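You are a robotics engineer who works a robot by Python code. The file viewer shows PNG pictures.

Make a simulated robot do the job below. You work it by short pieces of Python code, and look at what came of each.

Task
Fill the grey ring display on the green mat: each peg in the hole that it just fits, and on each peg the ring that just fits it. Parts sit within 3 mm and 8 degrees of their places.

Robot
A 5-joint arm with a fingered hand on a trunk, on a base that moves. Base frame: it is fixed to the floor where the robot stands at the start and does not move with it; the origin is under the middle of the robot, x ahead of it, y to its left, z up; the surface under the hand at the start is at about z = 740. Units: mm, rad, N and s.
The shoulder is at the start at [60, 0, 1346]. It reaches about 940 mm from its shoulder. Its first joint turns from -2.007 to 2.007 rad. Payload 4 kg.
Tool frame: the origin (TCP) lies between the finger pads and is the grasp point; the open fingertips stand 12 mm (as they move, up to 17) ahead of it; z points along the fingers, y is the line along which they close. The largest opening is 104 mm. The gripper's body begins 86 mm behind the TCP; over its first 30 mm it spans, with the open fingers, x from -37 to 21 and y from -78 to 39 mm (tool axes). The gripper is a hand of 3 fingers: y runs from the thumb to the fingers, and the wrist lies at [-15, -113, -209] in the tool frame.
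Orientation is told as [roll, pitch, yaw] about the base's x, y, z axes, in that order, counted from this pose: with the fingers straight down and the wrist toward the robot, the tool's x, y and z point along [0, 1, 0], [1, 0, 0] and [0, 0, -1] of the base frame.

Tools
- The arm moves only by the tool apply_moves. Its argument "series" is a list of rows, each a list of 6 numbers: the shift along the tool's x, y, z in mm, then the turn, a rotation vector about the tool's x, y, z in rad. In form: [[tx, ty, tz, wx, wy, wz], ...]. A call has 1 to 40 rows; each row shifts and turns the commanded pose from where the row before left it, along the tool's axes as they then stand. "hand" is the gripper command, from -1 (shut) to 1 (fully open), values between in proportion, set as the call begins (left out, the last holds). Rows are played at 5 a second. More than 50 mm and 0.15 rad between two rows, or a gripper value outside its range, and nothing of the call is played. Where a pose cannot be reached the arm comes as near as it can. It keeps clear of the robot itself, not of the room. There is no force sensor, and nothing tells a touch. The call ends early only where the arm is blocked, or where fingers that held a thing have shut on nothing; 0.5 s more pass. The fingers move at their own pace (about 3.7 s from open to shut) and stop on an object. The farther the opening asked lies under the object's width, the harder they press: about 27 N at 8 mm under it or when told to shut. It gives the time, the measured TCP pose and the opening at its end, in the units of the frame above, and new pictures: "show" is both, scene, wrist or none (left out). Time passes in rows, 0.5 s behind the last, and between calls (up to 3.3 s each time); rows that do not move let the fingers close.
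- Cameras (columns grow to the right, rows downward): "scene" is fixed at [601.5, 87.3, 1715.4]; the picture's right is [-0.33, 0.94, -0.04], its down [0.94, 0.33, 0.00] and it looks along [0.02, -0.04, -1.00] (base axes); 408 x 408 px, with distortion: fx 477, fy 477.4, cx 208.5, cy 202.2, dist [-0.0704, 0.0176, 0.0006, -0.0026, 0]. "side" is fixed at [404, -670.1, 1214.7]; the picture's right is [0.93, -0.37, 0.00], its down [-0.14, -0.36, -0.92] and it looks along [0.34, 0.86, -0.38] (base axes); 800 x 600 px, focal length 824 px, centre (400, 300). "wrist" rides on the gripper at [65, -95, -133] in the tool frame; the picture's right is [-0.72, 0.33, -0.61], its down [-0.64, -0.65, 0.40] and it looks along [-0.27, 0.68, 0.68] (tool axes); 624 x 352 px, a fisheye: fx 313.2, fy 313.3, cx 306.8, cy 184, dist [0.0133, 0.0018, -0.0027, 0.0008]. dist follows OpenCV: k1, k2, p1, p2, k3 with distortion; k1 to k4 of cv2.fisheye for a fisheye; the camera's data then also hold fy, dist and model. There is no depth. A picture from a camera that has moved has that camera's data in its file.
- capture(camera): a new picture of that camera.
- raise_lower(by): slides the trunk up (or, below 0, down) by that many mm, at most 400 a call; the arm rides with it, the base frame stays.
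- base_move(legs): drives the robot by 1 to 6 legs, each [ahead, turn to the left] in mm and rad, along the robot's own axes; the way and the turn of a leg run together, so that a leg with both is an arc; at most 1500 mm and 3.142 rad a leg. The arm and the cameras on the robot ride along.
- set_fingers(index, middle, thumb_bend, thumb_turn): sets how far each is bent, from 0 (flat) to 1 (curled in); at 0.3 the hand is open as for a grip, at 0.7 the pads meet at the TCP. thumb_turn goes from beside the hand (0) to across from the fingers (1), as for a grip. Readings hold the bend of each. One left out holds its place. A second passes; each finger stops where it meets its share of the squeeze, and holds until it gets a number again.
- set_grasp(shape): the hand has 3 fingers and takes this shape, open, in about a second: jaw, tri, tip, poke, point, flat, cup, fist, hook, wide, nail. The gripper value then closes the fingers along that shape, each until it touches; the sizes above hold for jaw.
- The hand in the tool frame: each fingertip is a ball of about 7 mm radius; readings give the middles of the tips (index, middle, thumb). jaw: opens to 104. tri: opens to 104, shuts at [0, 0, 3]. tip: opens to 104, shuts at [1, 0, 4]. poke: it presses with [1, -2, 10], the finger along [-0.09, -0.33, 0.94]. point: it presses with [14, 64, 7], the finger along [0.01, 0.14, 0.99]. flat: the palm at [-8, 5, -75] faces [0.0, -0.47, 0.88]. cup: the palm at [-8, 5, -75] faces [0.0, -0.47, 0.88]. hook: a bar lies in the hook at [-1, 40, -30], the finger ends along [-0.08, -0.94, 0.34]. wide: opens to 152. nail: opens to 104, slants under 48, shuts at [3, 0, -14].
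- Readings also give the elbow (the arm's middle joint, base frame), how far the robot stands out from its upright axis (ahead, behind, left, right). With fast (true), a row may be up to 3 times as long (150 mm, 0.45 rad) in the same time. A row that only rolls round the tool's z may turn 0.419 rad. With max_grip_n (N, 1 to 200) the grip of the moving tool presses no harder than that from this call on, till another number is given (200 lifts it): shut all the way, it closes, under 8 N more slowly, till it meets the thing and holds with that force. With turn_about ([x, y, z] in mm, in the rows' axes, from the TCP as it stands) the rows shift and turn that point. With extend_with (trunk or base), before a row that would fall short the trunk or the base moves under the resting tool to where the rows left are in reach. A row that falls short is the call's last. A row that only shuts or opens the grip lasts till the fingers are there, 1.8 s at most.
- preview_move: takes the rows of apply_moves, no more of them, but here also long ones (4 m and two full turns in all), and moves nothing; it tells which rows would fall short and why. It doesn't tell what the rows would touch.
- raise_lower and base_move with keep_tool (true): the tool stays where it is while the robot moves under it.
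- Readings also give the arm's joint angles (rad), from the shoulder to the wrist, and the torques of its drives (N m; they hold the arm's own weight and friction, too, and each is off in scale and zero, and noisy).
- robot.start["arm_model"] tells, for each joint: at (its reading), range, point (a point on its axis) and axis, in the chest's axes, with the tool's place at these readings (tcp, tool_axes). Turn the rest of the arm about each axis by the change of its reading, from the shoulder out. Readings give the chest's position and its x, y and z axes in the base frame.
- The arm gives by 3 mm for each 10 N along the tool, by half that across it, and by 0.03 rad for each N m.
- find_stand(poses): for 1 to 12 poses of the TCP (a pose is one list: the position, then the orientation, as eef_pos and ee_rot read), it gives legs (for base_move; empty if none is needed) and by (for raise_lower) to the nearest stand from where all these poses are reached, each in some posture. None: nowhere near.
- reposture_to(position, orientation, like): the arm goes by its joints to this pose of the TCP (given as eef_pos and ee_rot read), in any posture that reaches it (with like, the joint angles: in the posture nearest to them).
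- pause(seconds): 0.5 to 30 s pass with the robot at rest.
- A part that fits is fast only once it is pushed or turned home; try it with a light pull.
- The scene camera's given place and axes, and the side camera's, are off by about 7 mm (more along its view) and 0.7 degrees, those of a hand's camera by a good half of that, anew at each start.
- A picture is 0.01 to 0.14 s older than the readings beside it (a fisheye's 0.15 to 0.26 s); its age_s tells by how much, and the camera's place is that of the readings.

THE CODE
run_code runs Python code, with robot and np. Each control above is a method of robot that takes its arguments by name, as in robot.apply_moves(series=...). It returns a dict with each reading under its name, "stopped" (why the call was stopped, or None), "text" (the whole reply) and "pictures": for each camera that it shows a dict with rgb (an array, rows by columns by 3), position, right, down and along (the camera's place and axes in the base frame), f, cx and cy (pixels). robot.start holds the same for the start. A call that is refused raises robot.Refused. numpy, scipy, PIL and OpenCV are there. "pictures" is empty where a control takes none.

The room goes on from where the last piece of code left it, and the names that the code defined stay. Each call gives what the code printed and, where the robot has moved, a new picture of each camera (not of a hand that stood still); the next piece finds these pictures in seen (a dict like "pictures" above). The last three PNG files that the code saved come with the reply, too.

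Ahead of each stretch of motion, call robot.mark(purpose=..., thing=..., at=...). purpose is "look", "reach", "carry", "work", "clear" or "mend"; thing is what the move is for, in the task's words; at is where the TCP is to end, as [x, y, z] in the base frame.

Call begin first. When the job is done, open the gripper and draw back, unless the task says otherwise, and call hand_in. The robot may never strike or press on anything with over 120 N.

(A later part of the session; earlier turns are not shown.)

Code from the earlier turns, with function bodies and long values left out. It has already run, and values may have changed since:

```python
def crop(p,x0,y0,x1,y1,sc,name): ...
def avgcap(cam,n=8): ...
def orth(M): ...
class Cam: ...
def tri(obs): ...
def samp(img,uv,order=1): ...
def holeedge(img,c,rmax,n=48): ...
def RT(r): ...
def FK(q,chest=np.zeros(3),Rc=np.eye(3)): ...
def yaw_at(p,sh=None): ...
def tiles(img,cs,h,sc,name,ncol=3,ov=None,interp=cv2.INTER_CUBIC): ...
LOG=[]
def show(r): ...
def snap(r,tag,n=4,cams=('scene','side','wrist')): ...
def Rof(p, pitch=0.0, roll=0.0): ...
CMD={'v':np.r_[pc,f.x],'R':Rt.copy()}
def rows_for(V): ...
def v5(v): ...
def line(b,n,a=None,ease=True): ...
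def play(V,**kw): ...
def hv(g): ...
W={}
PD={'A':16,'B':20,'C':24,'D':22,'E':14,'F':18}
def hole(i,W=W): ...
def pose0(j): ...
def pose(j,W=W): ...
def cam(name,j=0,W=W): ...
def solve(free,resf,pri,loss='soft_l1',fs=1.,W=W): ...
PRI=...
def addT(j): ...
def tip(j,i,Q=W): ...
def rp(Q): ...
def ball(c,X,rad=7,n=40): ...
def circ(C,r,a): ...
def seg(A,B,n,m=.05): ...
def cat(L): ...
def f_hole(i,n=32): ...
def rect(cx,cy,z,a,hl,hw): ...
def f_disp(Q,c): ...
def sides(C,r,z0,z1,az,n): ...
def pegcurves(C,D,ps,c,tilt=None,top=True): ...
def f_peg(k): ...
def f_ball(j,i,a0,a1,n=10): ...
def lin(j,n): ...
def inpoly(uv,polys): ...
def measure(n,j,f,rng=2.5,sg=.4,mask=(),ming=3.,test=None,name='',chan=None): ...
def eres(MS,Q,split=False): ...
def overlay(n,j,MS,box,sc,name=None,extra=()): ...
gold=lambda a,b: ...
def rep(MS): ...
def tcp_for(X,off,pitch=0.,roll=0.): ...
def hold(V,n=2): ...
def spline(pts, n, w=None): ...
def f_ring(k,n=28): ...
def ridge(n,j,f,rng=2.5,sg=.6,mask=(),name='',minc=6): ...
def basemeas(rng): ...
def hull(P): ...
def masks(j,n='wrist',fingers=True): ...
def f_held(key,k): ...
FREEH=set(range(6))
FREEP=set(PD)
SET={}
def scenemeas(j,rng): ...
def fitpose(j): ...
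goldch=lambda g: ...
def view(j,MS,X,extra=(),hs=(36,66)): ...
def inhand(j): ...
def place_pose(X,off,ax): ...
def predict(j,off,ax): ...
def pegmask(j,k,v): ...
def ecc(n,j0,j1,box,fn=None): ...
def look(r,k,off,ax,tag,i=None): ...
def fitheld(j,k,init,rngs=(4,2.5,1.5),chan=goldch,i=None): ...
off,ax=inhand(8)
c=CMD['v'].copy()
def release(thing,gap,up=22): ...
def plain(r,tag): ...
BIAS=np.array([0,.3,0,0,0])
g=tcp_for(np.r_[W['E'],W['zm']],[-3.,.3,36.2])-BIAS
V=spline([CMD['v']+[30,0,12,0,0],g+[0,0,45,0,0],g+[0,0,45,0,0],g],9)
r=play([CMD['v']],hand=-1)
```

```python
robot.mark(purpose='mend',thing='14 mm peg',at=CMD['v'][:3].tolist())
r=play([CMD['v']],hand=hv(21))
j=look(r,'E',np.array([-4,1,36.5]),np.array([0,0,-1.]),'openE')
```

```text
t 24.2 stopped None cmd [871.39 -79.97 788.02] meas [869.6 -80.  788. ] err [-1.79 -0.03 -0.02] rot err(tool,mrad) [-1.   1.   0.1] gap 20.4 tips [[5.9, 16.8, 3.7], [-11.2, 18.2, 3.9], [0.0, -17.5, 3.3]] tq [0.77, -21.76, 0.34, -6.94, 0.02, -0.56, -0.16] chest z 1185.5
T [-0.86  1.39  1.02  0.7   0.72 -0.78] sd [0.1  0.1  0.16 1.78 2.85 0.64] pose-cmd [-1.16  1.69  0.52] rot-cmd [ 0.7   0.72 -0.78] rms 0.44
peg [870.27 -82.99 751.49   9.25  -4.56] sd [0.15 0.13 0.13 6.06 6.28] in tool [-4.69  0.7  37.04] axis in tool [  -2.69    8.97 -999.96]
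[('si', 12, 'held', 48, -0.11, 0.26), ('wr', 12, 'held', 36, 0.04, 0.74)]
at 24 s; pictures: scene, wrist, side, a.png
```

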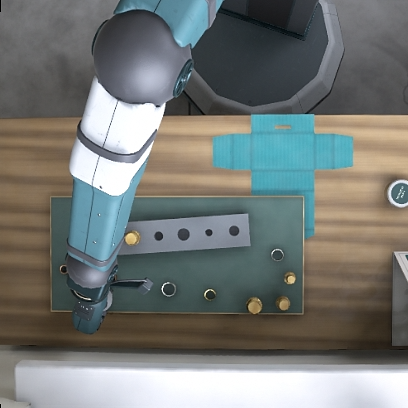

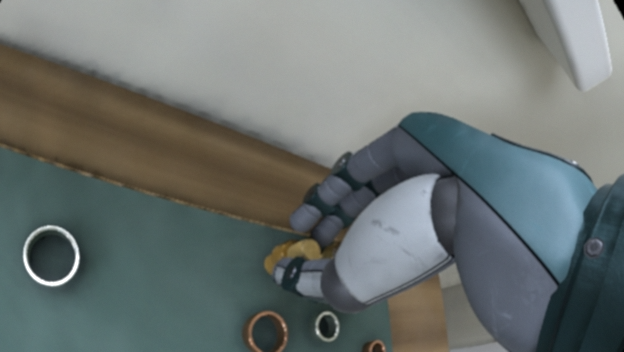

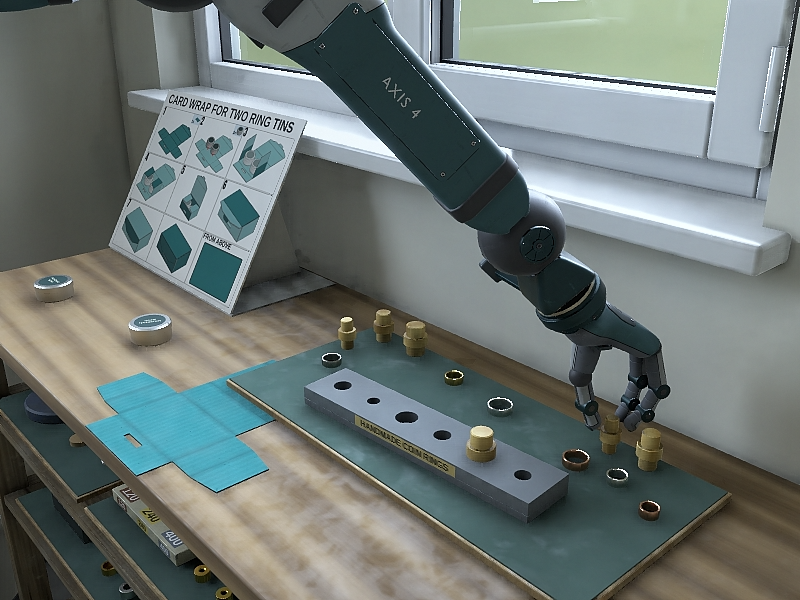

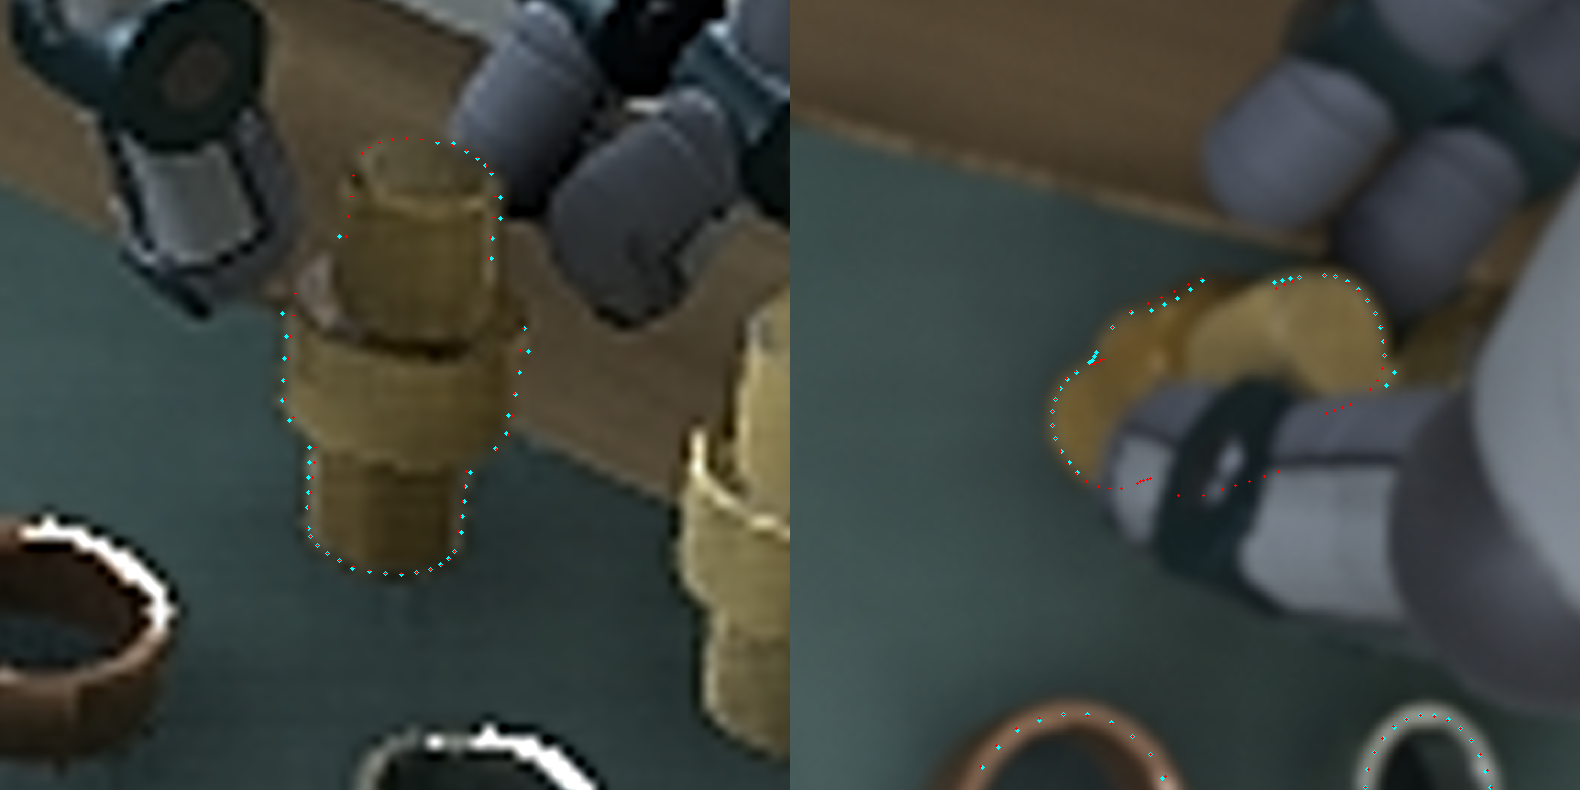

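```python
def f_ball2(j,i,a0,a1,n=12):
    def f(Q,c):
        p,R=pose(j,Q); X=p+R@Q['B%d_%d'%(j,i)][:3]; d=X-c.pos; d/=np.linalg.norm(d); a=c.R[:,0]-d*(d@c.R[:,0]);a/=np.linalg.norm(a);b=np.cross(d,a); t=np.radians(np.linspace(a0,a1,n))[:,None]
        return X+Q['B%d_%d'%(j,i)][3]*(a*np.cos(t)+b*np.sin(t)),a*np.sin(t)-b*np.cos(t)
    return f
def fitballs(j,arcs):
    ALL=[]
    for i in range(3):
        key='B%d_%d'%(j,i); W[key]=np.r_[LOG[j]['r']['fingertips'][i],[6.7,6.9,7.5][i]]; PRI[key]=(W[key].copy(),np.array([2,2,2,.2]))
        for rng in(3,2):
            MS=[measure(n,j,f_ball2(j,i,a0,a1),rng*(1.4 if n=='wrist' else 1),sg=.4,name='b%d'%i,ming=1.5) for n,ii,a0,a1 in arcs if ii==i]
            sd=solve([key],lambda Q:eres(MS,Q),PRI)
        print(key,W[key],sd[key],LOG[j]['r']['fingertips'][i]); ALL+=MS
    return ALL
MS=fitballs(5,[('side',0,90,200),('side',1,100,190),('side',2,-20,80),('wrist',0,50,200),('wrist',1,50,220),('wrist',2,200,260)])
MS=fitballs(12,[('side',0,175,205),('side',1,100,190),('side',2,-20,80),('wrist',0,50,210),('wrist',1,50,90),('wrist',1,190,230),('wrist',2,200,260)])
view(12,MS,tip(12,1)*.5+tip(12,2)*.5)
```

```text
B5_0 [ 6.54 28.76  3.71  6.62] [0.13 0.25 0.23 0.16] [5.4, 27.7, 4.6]
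B5_1 [-10.59  28.04   3.2    6.85] [0.24 0.27 0.33 0.18] [-10.9, 28.3, 3.7]
B5_2 [  0.64 -27.95   3.22   7.59] [0.11 0.26 0.3  0.18] [-0.6, -29.2, 2.8]
B12_0 [ 6.17 17.3   3.72  6.7 ] [0.11 0.2  0.21 0.14] [5.9, 16.8, 3.7]
B12_1 [-11.24  18.71   5.02   7.16] [0.17 0.3  0.32 0.14] [-11.2, 18.2, 3.9]
B12_2 [  0.91 -16.54   3.52   7.54] [0.12 0.28 0.36 0.18] [0.0, -17.5, 3.3]
at 24 s; pictures: a.png
```

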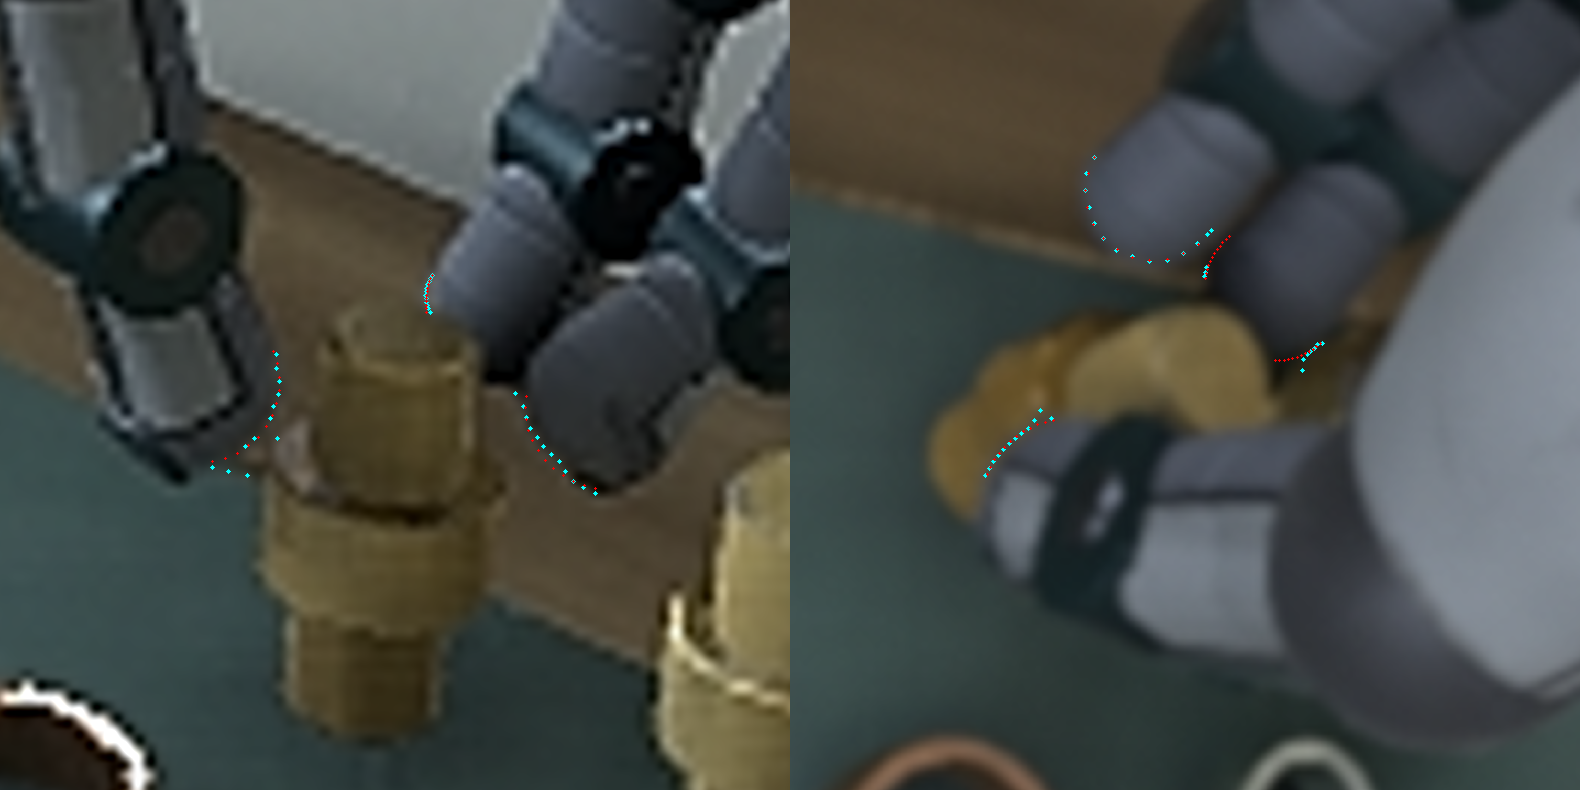

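```python
def shift_tool(d): return CMD['v']+np.r_[CMD['R']@np.array(d,float),0,0]
g=shift_tool([-3.2,-1.2,.8]); robot.mark(purpose='mend',thing='14 mm peg',at=g[:3].tolist())
r=play([g])
r=play([g],hand=hv(6.3))
j=look(r,'E',np.array([-1.5,2,36.2]),np.array([0,0,-1.]),'gripE2')
```

```text
t 24.9 stopped None cmd [869.78 -82.98 787.22] meas [868.  -82.5 789.1] err [-1.78  0.48  1.88] rot err(tool,mrad) [ 1.   -1.   -1.35] gap 21.1 tips [[5.9, 16.8, 3.7], [-11.2, 18.2, 3.9], [0.0, -17.5, 3.3]] tq [0.8, -22.32, 0.76, -6.9, -0.06, -0.67, -0.15] chest z 1185.5
t 26.0 stopped None cmd [869.78 -82.98 787.22] meas [868.  -82.5 789.1] err [-1.78  0.48  1.88] rot err(tool,mrad) [ 1.   -1.   -1.35] gap 9.6 tips [[6.3, 8.6, 2.4], [-11.2, 11.0, 4.2], [-0.2, -10.8, 2.1]] tq [0.89, -21.27, 0.61, -6.99, -0.04, -0.65, -0.16] chest z 1185.5
T [-0.8   1.17  1.56 -1.25  0.66  1.82] sd [0.1  0.1  0.15 1.7  2.83 0.66] pose-cmd [-1.1   1.47  1.06] rot-cmd [-1.25  0.66  1.82] rms 0.51
peg [867.96 -83.35 752.5   49.04 -62.56] sd [0.11 0.13 0.13 6.44 9.14] in tool [-1.87 -0.44 35.79] axis in tool [ -56.68   56.45 -996.8 ]
[('si', 13, 'held', 42, -0.25, 0.22), ('wr', 13, 'held', 37, 0.15, 0.38)]
at 26 s; pictures: scene, wrist, side, a.png
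```

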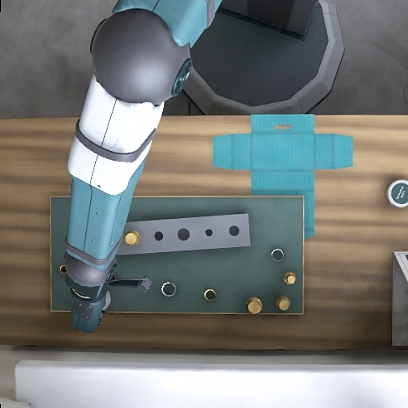

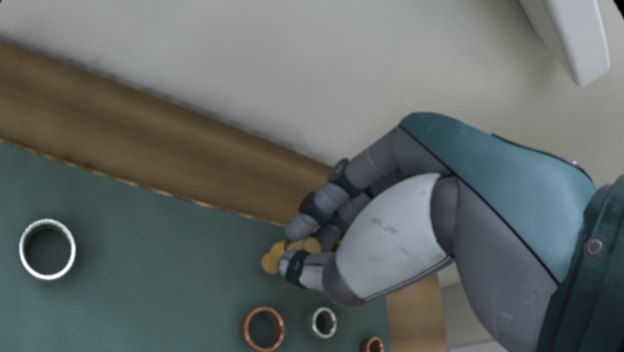

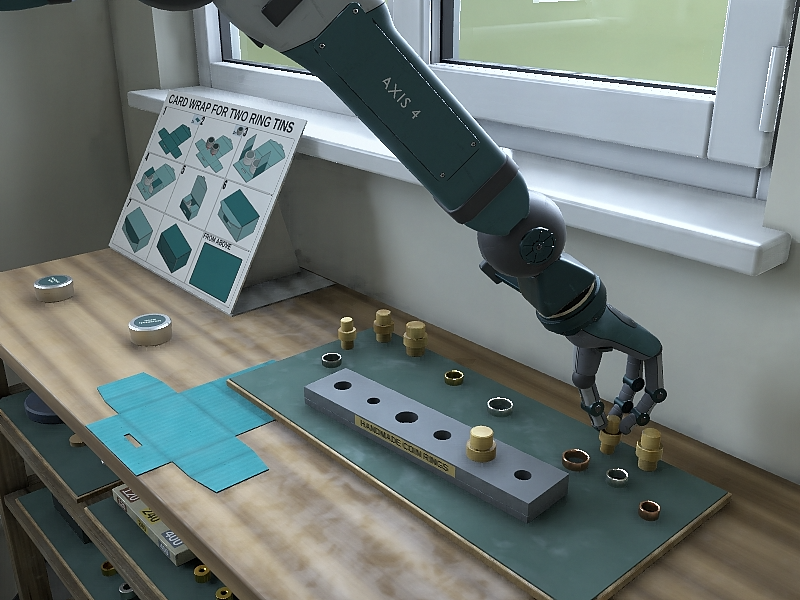

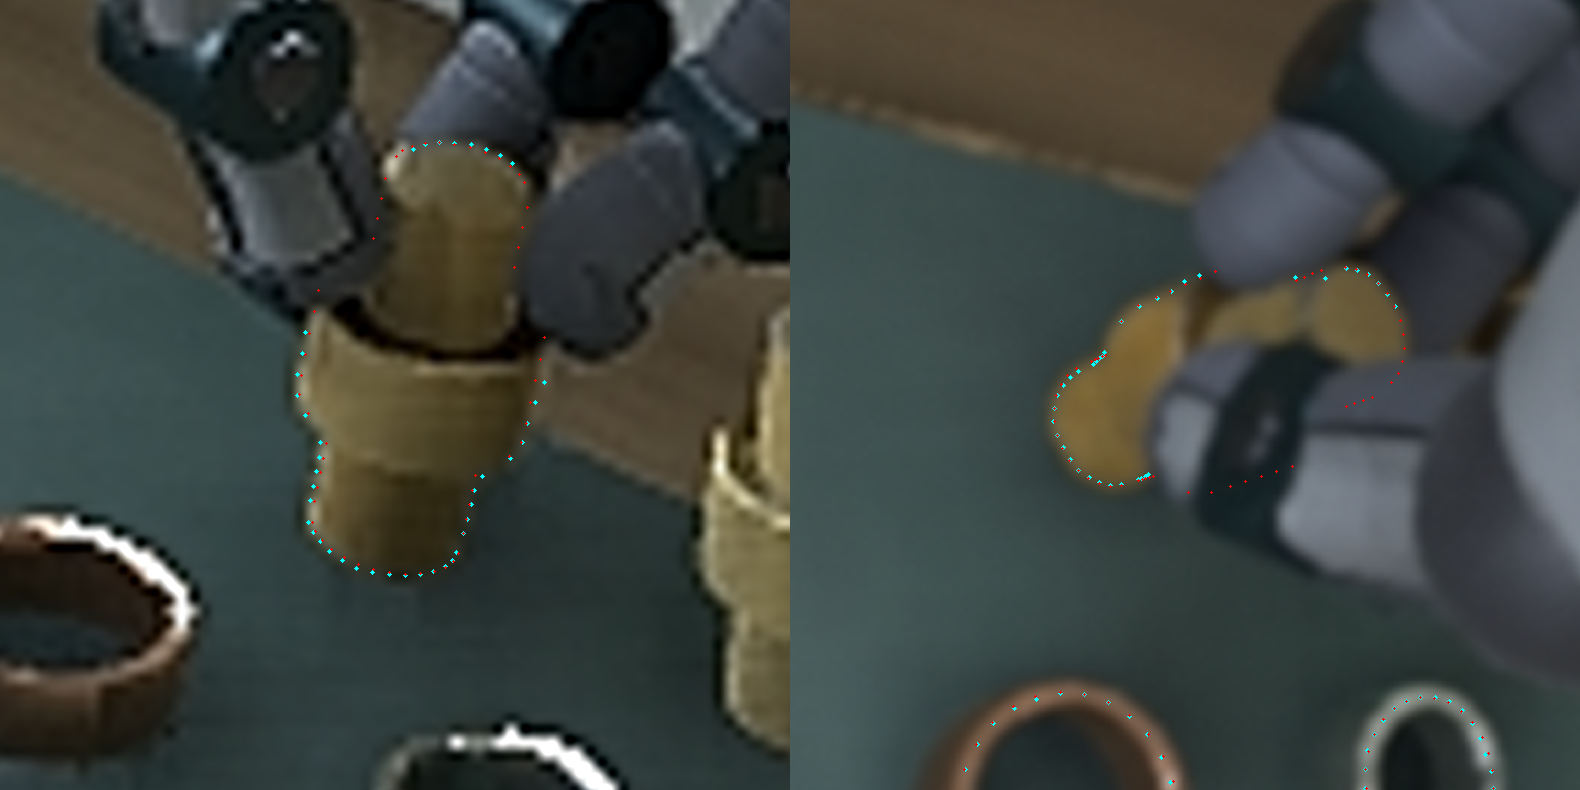

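```python
BIAS=np.array([-.8,1.2,.3,0,0])
off,ax=inhand(j); tgt=place_pose(hole(4)+[0,0,3],off,ax)-BIAS; print(tgt.tolist())
robot.mark(purpose='carry',thing='14 mm peg',at=(tgt[:3]-[0,0,16]).tolist())
V=spline([CMD['v']+[0,0,55,0,0],tgt+[0,0,35,0,0],tgt],11); print(np.array(V)[:,:3]-[0,0,36])
r=play(hold(V,3)); j=look(r,'E',off,ax,'aboveH4',4)
```

```text
[668.9703007337633, 71.38022834824869, 810.9197665870298, -0.058465123514331745, -0.08766119147061172]
[[867.93 -81.56 760.04]
 [857.27 -73.37 772.79]
 [838.29 -58.77 783.1 ]
 [814.09 -40.17 790.46]
 [786.93 -19.29 795.15]
 [758.73   2.38 797.38]
 [731.31  23.46 797.25]
 [706.48  42.54 794.8 ]
 [686.14  58.18 789.98]
 [672.6   68.59 782.55]
 [668.97  71.38 774.92]]
t 29.1 stopped None cmd [668.97  71.38 810.92] meas [667.5  72.3 811.7] err [-1.47  0.92  0.78] rot err(tool,mrad) [ 2.41 -1.13 -1.27] gap 8.7 tips [[6.3, 8.6, 2.4], [-11.2, 11.0, 4.2], [0.5, -11.2, 1.5]] tq [1.06, -16.11, 0.5, -3.47, -0.01, -0.58, -0.1] chest z 1185.5
T [-1.23 -1.06  0.36 -2.69  5.44  1.6 ] sd [0.04 0.03 0.08 0.34 0.82 0.28] pose-cmd [-1.53 -0.76 -0.14] rot-cmd [-2.69  5.44  1.6 ] rms 0.6
peg [669.53  66.78 775.17   4.49  22.83] sd [0.12 0.11 0.13 6.92 6.25] in tool [-2.07 -0.46 35.81] axis in tool [ -36.74   59.23 -997.57]
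[('si', 14, 'held', 45, -0.1, 0.19), ('wr', 14, 'held', 39, 0.05, 0.34)]
j 14 peg bottom - hole [-0.9  -2.26  2.54] by hand pose [-0.92 -2.06  2.55]
at 29 s; pictures: scene, wrist, side, a.png
```

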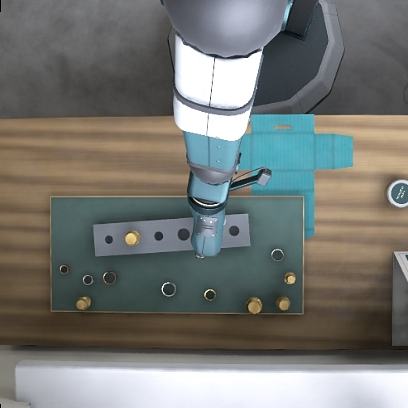

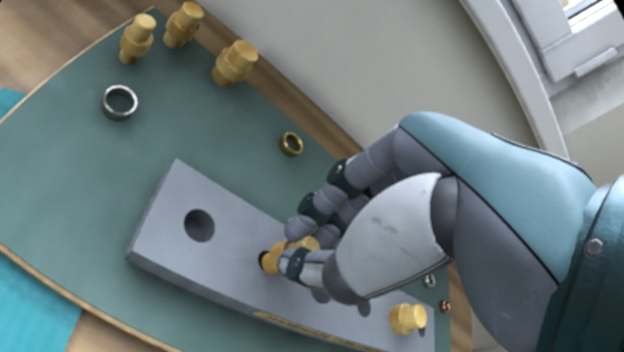

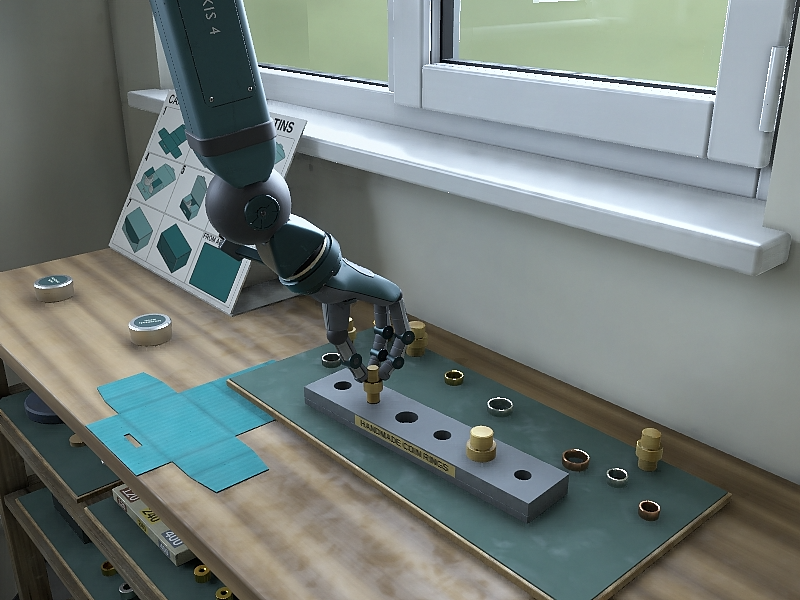

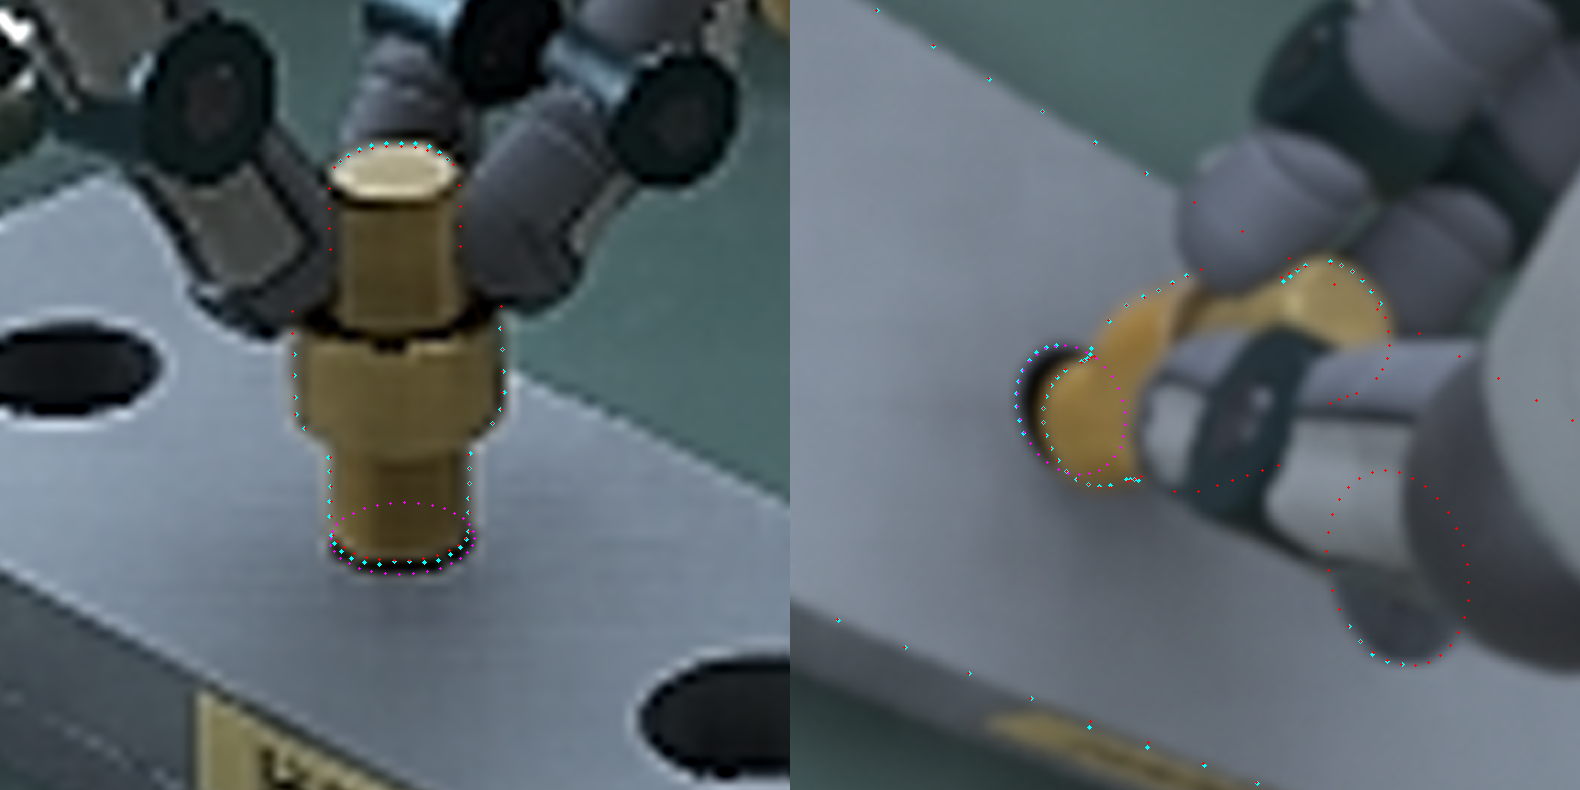

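```python
def align(j,X,k=.6):
    # command that puts the held part's reference point at X, given the measured pose error
    off,ax=inhand(j); p,R=pose(j); c=CMD['v']; Rc=CMD['R']; dR=R@Rc.T
    a0=Rc.T@[0,0,1]; a1=Rc.T@(R@ax); a=a0+k*(a1-a0); a/=np.linalg.norm(a)
    e=(p+R@off)-(c[:3]+Rc@off)
    return place_pose(np.array(X)-e,off,a)
off,ax=inhand(j); g=align(j,hole(4)+[0,0,.9]); print(g-CMD['v'])
r=play(hold([g],2)); j=look(r,'E',off,ax,'mouthH4',4)
```

```text
[ 0.85  1.81 -1.6  -0.    0.02]
t 29.9 stopped None cmd [669.82  73.19 809.32] meas [669.4  72.7 809.7] err [-0.42 -0.49  0.38] rot err(tool,mrad) [ 6.6  -1.15 -0.9 ] gap 9.1 tips [[6.3, 8.6, 2.4], [-11.6, 9.8, 2.9], [0.5, -11.2, 1.5]] tq [0.53, -16.69, 0.78, -3.7, -0.05, -0.54, -0.14] chest z 1185.5
T [-0.68 -0.89  0.27 -1.46  6.02  0.05] sd [0.04 0.04 0.08 0.33 0.86 0.28] pose-cmd [-0.98 -0.59 -0.23] rot-cmd [-1.46  6.02  0.05] rms 0.64
peg [671.6   68.68 773.64 -19.25  16.25] sd [0.13 0.12 0.13 7.06 6.68] in tool [-2.75  0.08 35.68] axis in tool [ -24.92   39.23 -998.92]
[('si', 15, 'held', 43, -0.2, 0.22), ('wr', 15, 'held', 37, 0.04, 0.4)]
j 15 peg bottom - hole [ 1.16 -0.36  1.01] by hand pose [0.52 0.21 0.81]
at 30 s; pictures: scene, wrist, side, a.png
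```

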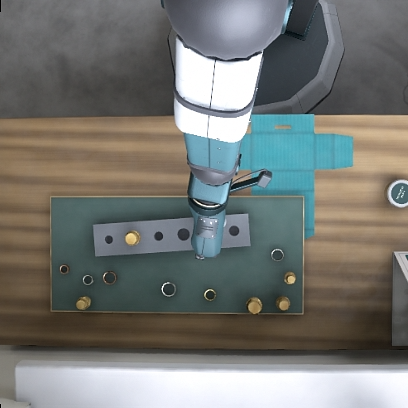

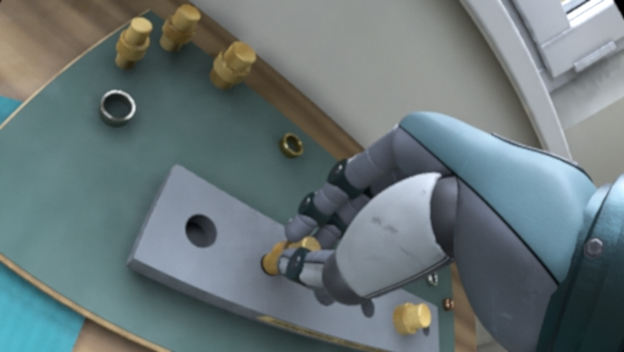

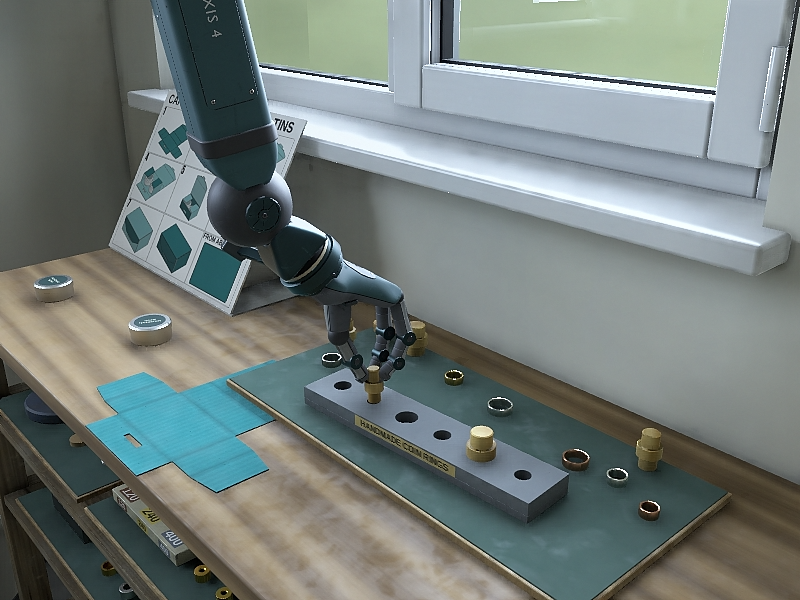

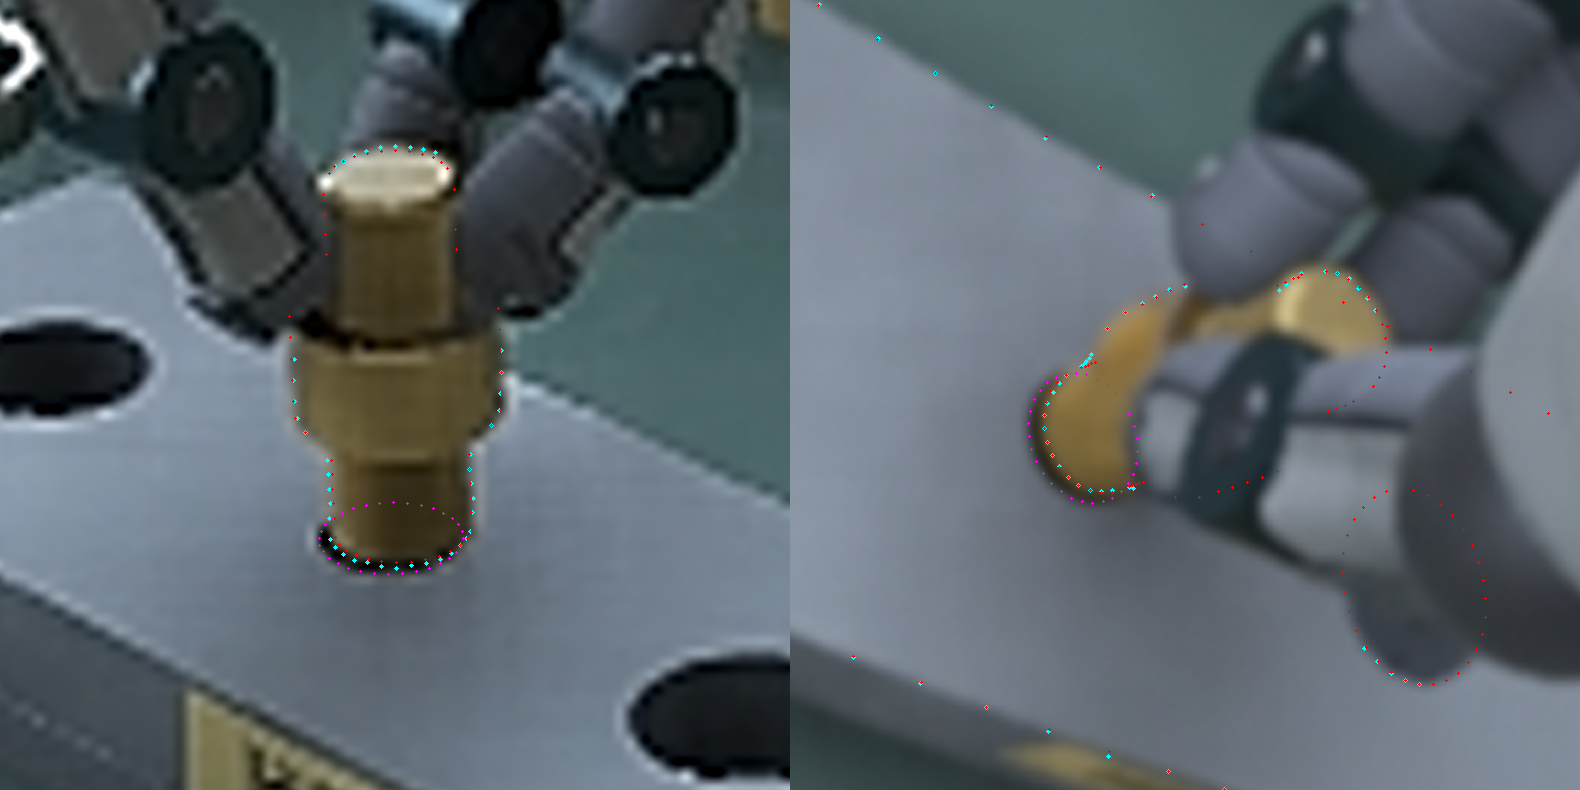

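```python
off,ax=inhand(j); c=CMD['v'].copy()
r=play(hold([c+[-1.3,.35,0,0,0],c+[-1.3,.35,-.8,0,0],c+[-1.3,.35,-2.5,0,0]],2)); j=look(r,'E',off,ax,'inH4',4)
```

```text
t 31.0 stopped None cmd [668.52  73.54 806.82] meas [667.6  72.3 807.6] err [-0.92 -1.24  0.78] rot err(tool,mrad) [ 5.65 -1.21  0.1 ] gap 9.0 tips [[6.3, 8.6, 2.4], [-11.6, 9.8, 2.9], [0.5, -11.2, 1.5]] tq [0.43, -15.38, 0.7, -3.4, 0.03, -0.53, -0.05] chest z 1185.5
T [-1.05 -0.71 -0.21 -0.9   5.53 -0.52] sd [0.04 0.03 0.09 0.34 0.86 0.29] pose-cmd [-1.35 -0.41 -0.71] rot-cmd [-0.9   5.53 -0.52] rms 0.64
peg [670.19  69.52 770.83 -30.9    7.69] sd [0.19 0.19 0.19 9.77 8.52] in tool [-2.51  0.38 35.51] axis in tool [ -30.91   26.88 -999.16]
[('si', 16, 'held', 29, -0.02, 0.12), ('wr', 16, 'held', 22, -0.05, 0.48)]
j 16 peg bottom - hole [-0.25  0.48 -1.8 ] by hand pose [-0.49  0.18 -1.98]
at 31 s; pictures: scene, wrist, side, a.png
```

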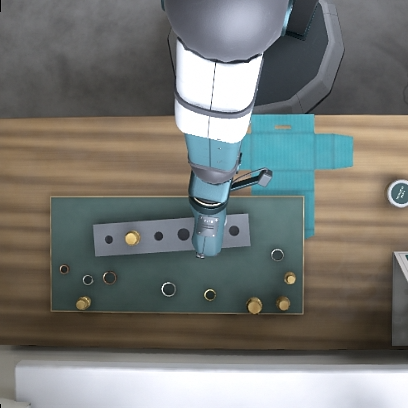

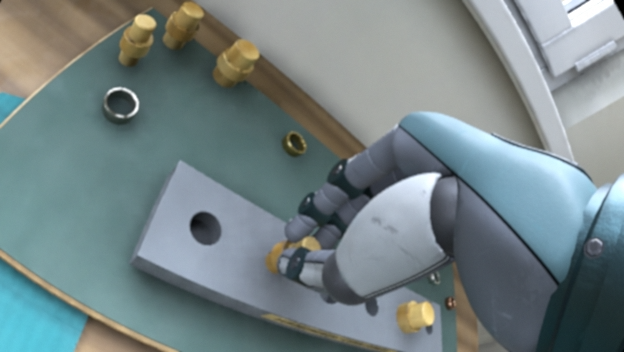

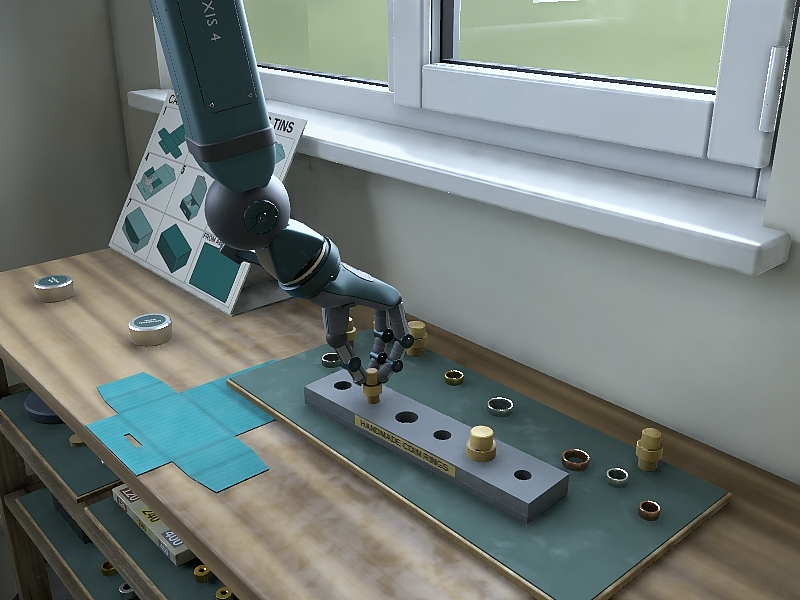

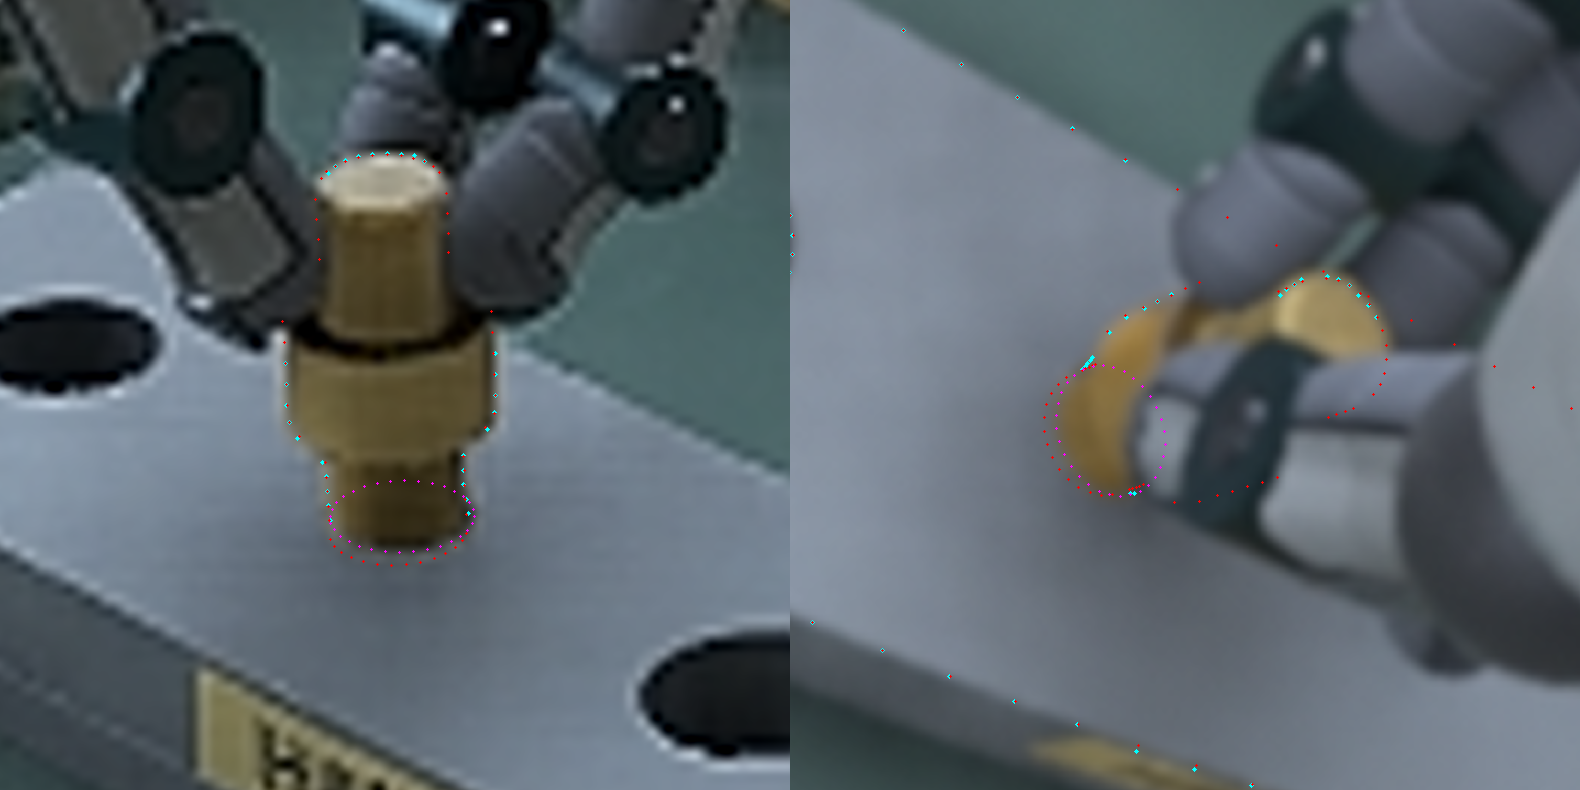

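```python
def home(j,k,i,extra=1.):
    v=W['P%d'%j]; d=v[:3]-hole(i); lat=-(d[:2]+32e-3*v[3:])*.8
    off,ax=inhand(j); c=CMD['v'].copy()
    r=play(line(c+np.r_[lat,-(12.8+d[2]+extra),0,0],4)); return look(r,k,off,ax,'home%d'%i,i)
j=home(j,'E',4)
```

```text
t 32.2 stopped None cmd [669.51  72.96 794.83] meas [668.2  73.  795.6] err [-1.31  0.04  0.77] rot err(tool,mrad) [ 5.59 -1.13 -1.22] gap 9.0 tips [[6.3, 8.6, 2.4], [-11.6, 9.8, 2.9], [0.5, -11.2, 1.5]] tq [0.84, -15.8, 0.51, -3.15, 0.02, -0.43, -0.11] chest z 1185.6
T [-1.32 -0.55  0.75 -1.33  6.2   0.37] sd [0.04 0.03 0.08 0.33 0.83 0.28] pose-cmd [-1.62 -0.25  0.25] rot-cmd [-1.33  6.2   0.37] rms 0.71
peg [670.77  68.9  760.08 -28.31  12.83] sd [ 0.44  0.32  0.2  17.46 12.89] in tool [-2.69  0.26 35.22] axis in tool [ -26.6    29.56 -999.21]
[('si', 17, 'held', 19, -0.11, 0.14), ('wr', 17, 'held', 16, 0.08, 0.37)]
j 17 peg bottom - hole [  0.33  -0.15 -12.55] by hand pose [  0.44   0.04 -12.84]
at 32 s; pictures: scene, wrist, side, a.png
```

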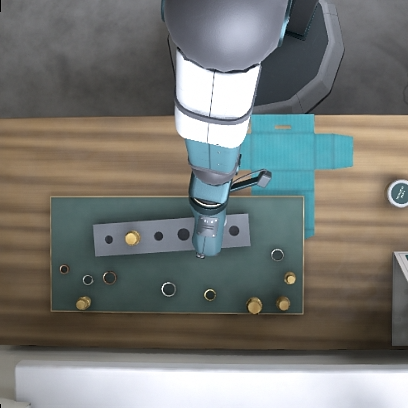

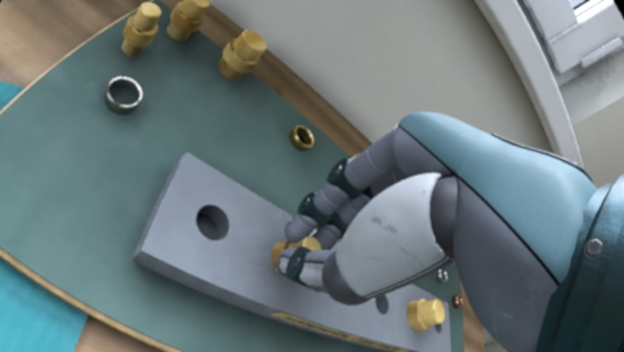

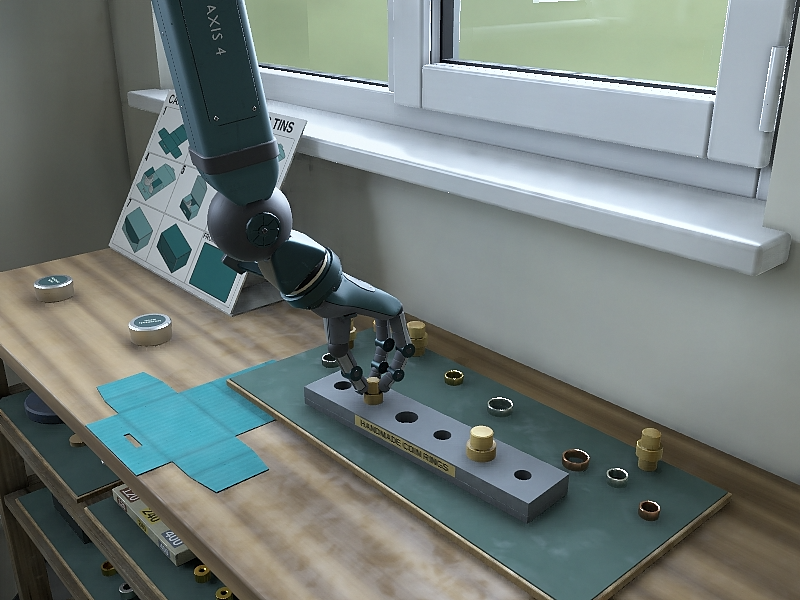

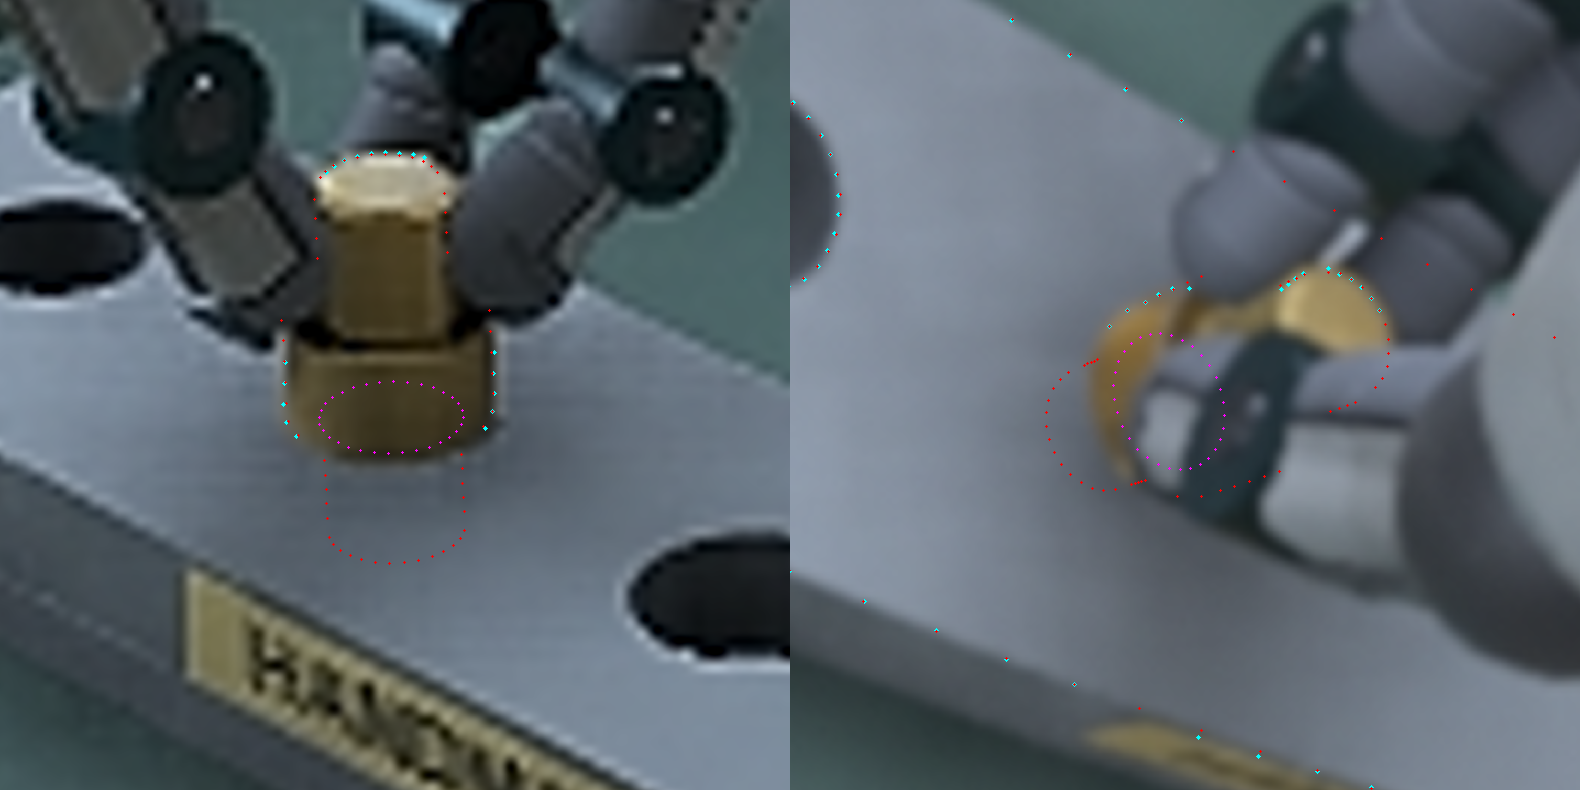

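```python
SET['E']=4; FREEH.discard(4)
AX0=np.array([-.04,.04,-1.]);AX0/=np.linalg.norm(AX0)
def goff(k):
    r=PD[k]/2-.6; yf=np.sqrt((r+6.85)**2-8.6**2); yt=np.sqrt((r+7.5)**2-2.5**2)
    return np.array([-2.3,-.4+(yt-yf)/2,3.5])-32.6*AX0, yf+yt-14.5
def reach_peg(k,bias,n,lead=(0,0,15)):
    off,gap=goff(k); g=place_pose(np.r_[W[k],W['zm']],off,AX0)-np.r_[bias,0,0]
    robot.mark(purpose='reach',thing='%d mm peg'%PD[k],at=g[:3].tolist())
    V=spline([CMD['v']+np.r_[lead,0,0],g+[0,0,45,0,0],g+[0,0,42,0,0],g],n)
    r=play(hold(V,2),hand=hv(PD[k]+13)); FREEP.discard(k); print('want',off)
    return look(r,k,off,AX0,'at'+k)
release('14 mm peg',27)
j=reach_peg('B',[-1.3,-.5,0],10)
```

```text
t 34.1 stopped None cmd [669.51  72.96 816.83] meas [667.5  73.7 816.6] err [-2.01  0.74 -0.23] rot err(tool,mrad) [ 5.59 -1.13 -1.22] gap 28.3 tips [[5.8, 20.4, 4.5], [-11.3, 20.8, 3.6], [0.4, -21.0, 2.9]] tq [0.94, -16.61, 0.6, -2.96, -0.03, -0.63, -0.18] chest z 1185.5
t 36.5 stopped None cmd [752.45 256.   787.78] meas [752.4 255.3 787.8] err [-0.05 -0.7   0.02] rot err(tool,mrad) [ 1.06 -0.13  2.84] gap 33.3 tips [[6.2, 24.1, 4.0], [-10.5, 24.3, 4.1], [-0.1, -24.5, 2.8]] tq [0.93, -20.26, 1.06, -5.38, -0.03, -0.72, -0.17] chest z 1185.5
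want [-1.   -0.24 36.05]
T [-0.41 -0.37 -0.55 -0.37  0.81  0.74] sd [0.2  0.12 0.35 2.55 2.23 1.27] pose-cmd [-0.71 -0.07 -1.05] rot-cmd [-0.37  0.81  0.74] rms 1.0
peg [753.33 253.85 751.56   1.02   2.76] sd [0.19 0.15 0.16 8.38 6.31] in tool [-1.16 -0.8  35.24] axis in tool [ -37.86   41.14 -998.44]
[('si', 18, 'held', 42, -0.19, 0.32), ('wr', 18, 'held', 38, -0.04, 0.55)]
at 37 s; pictures: scene, wrist, side, a.png
```

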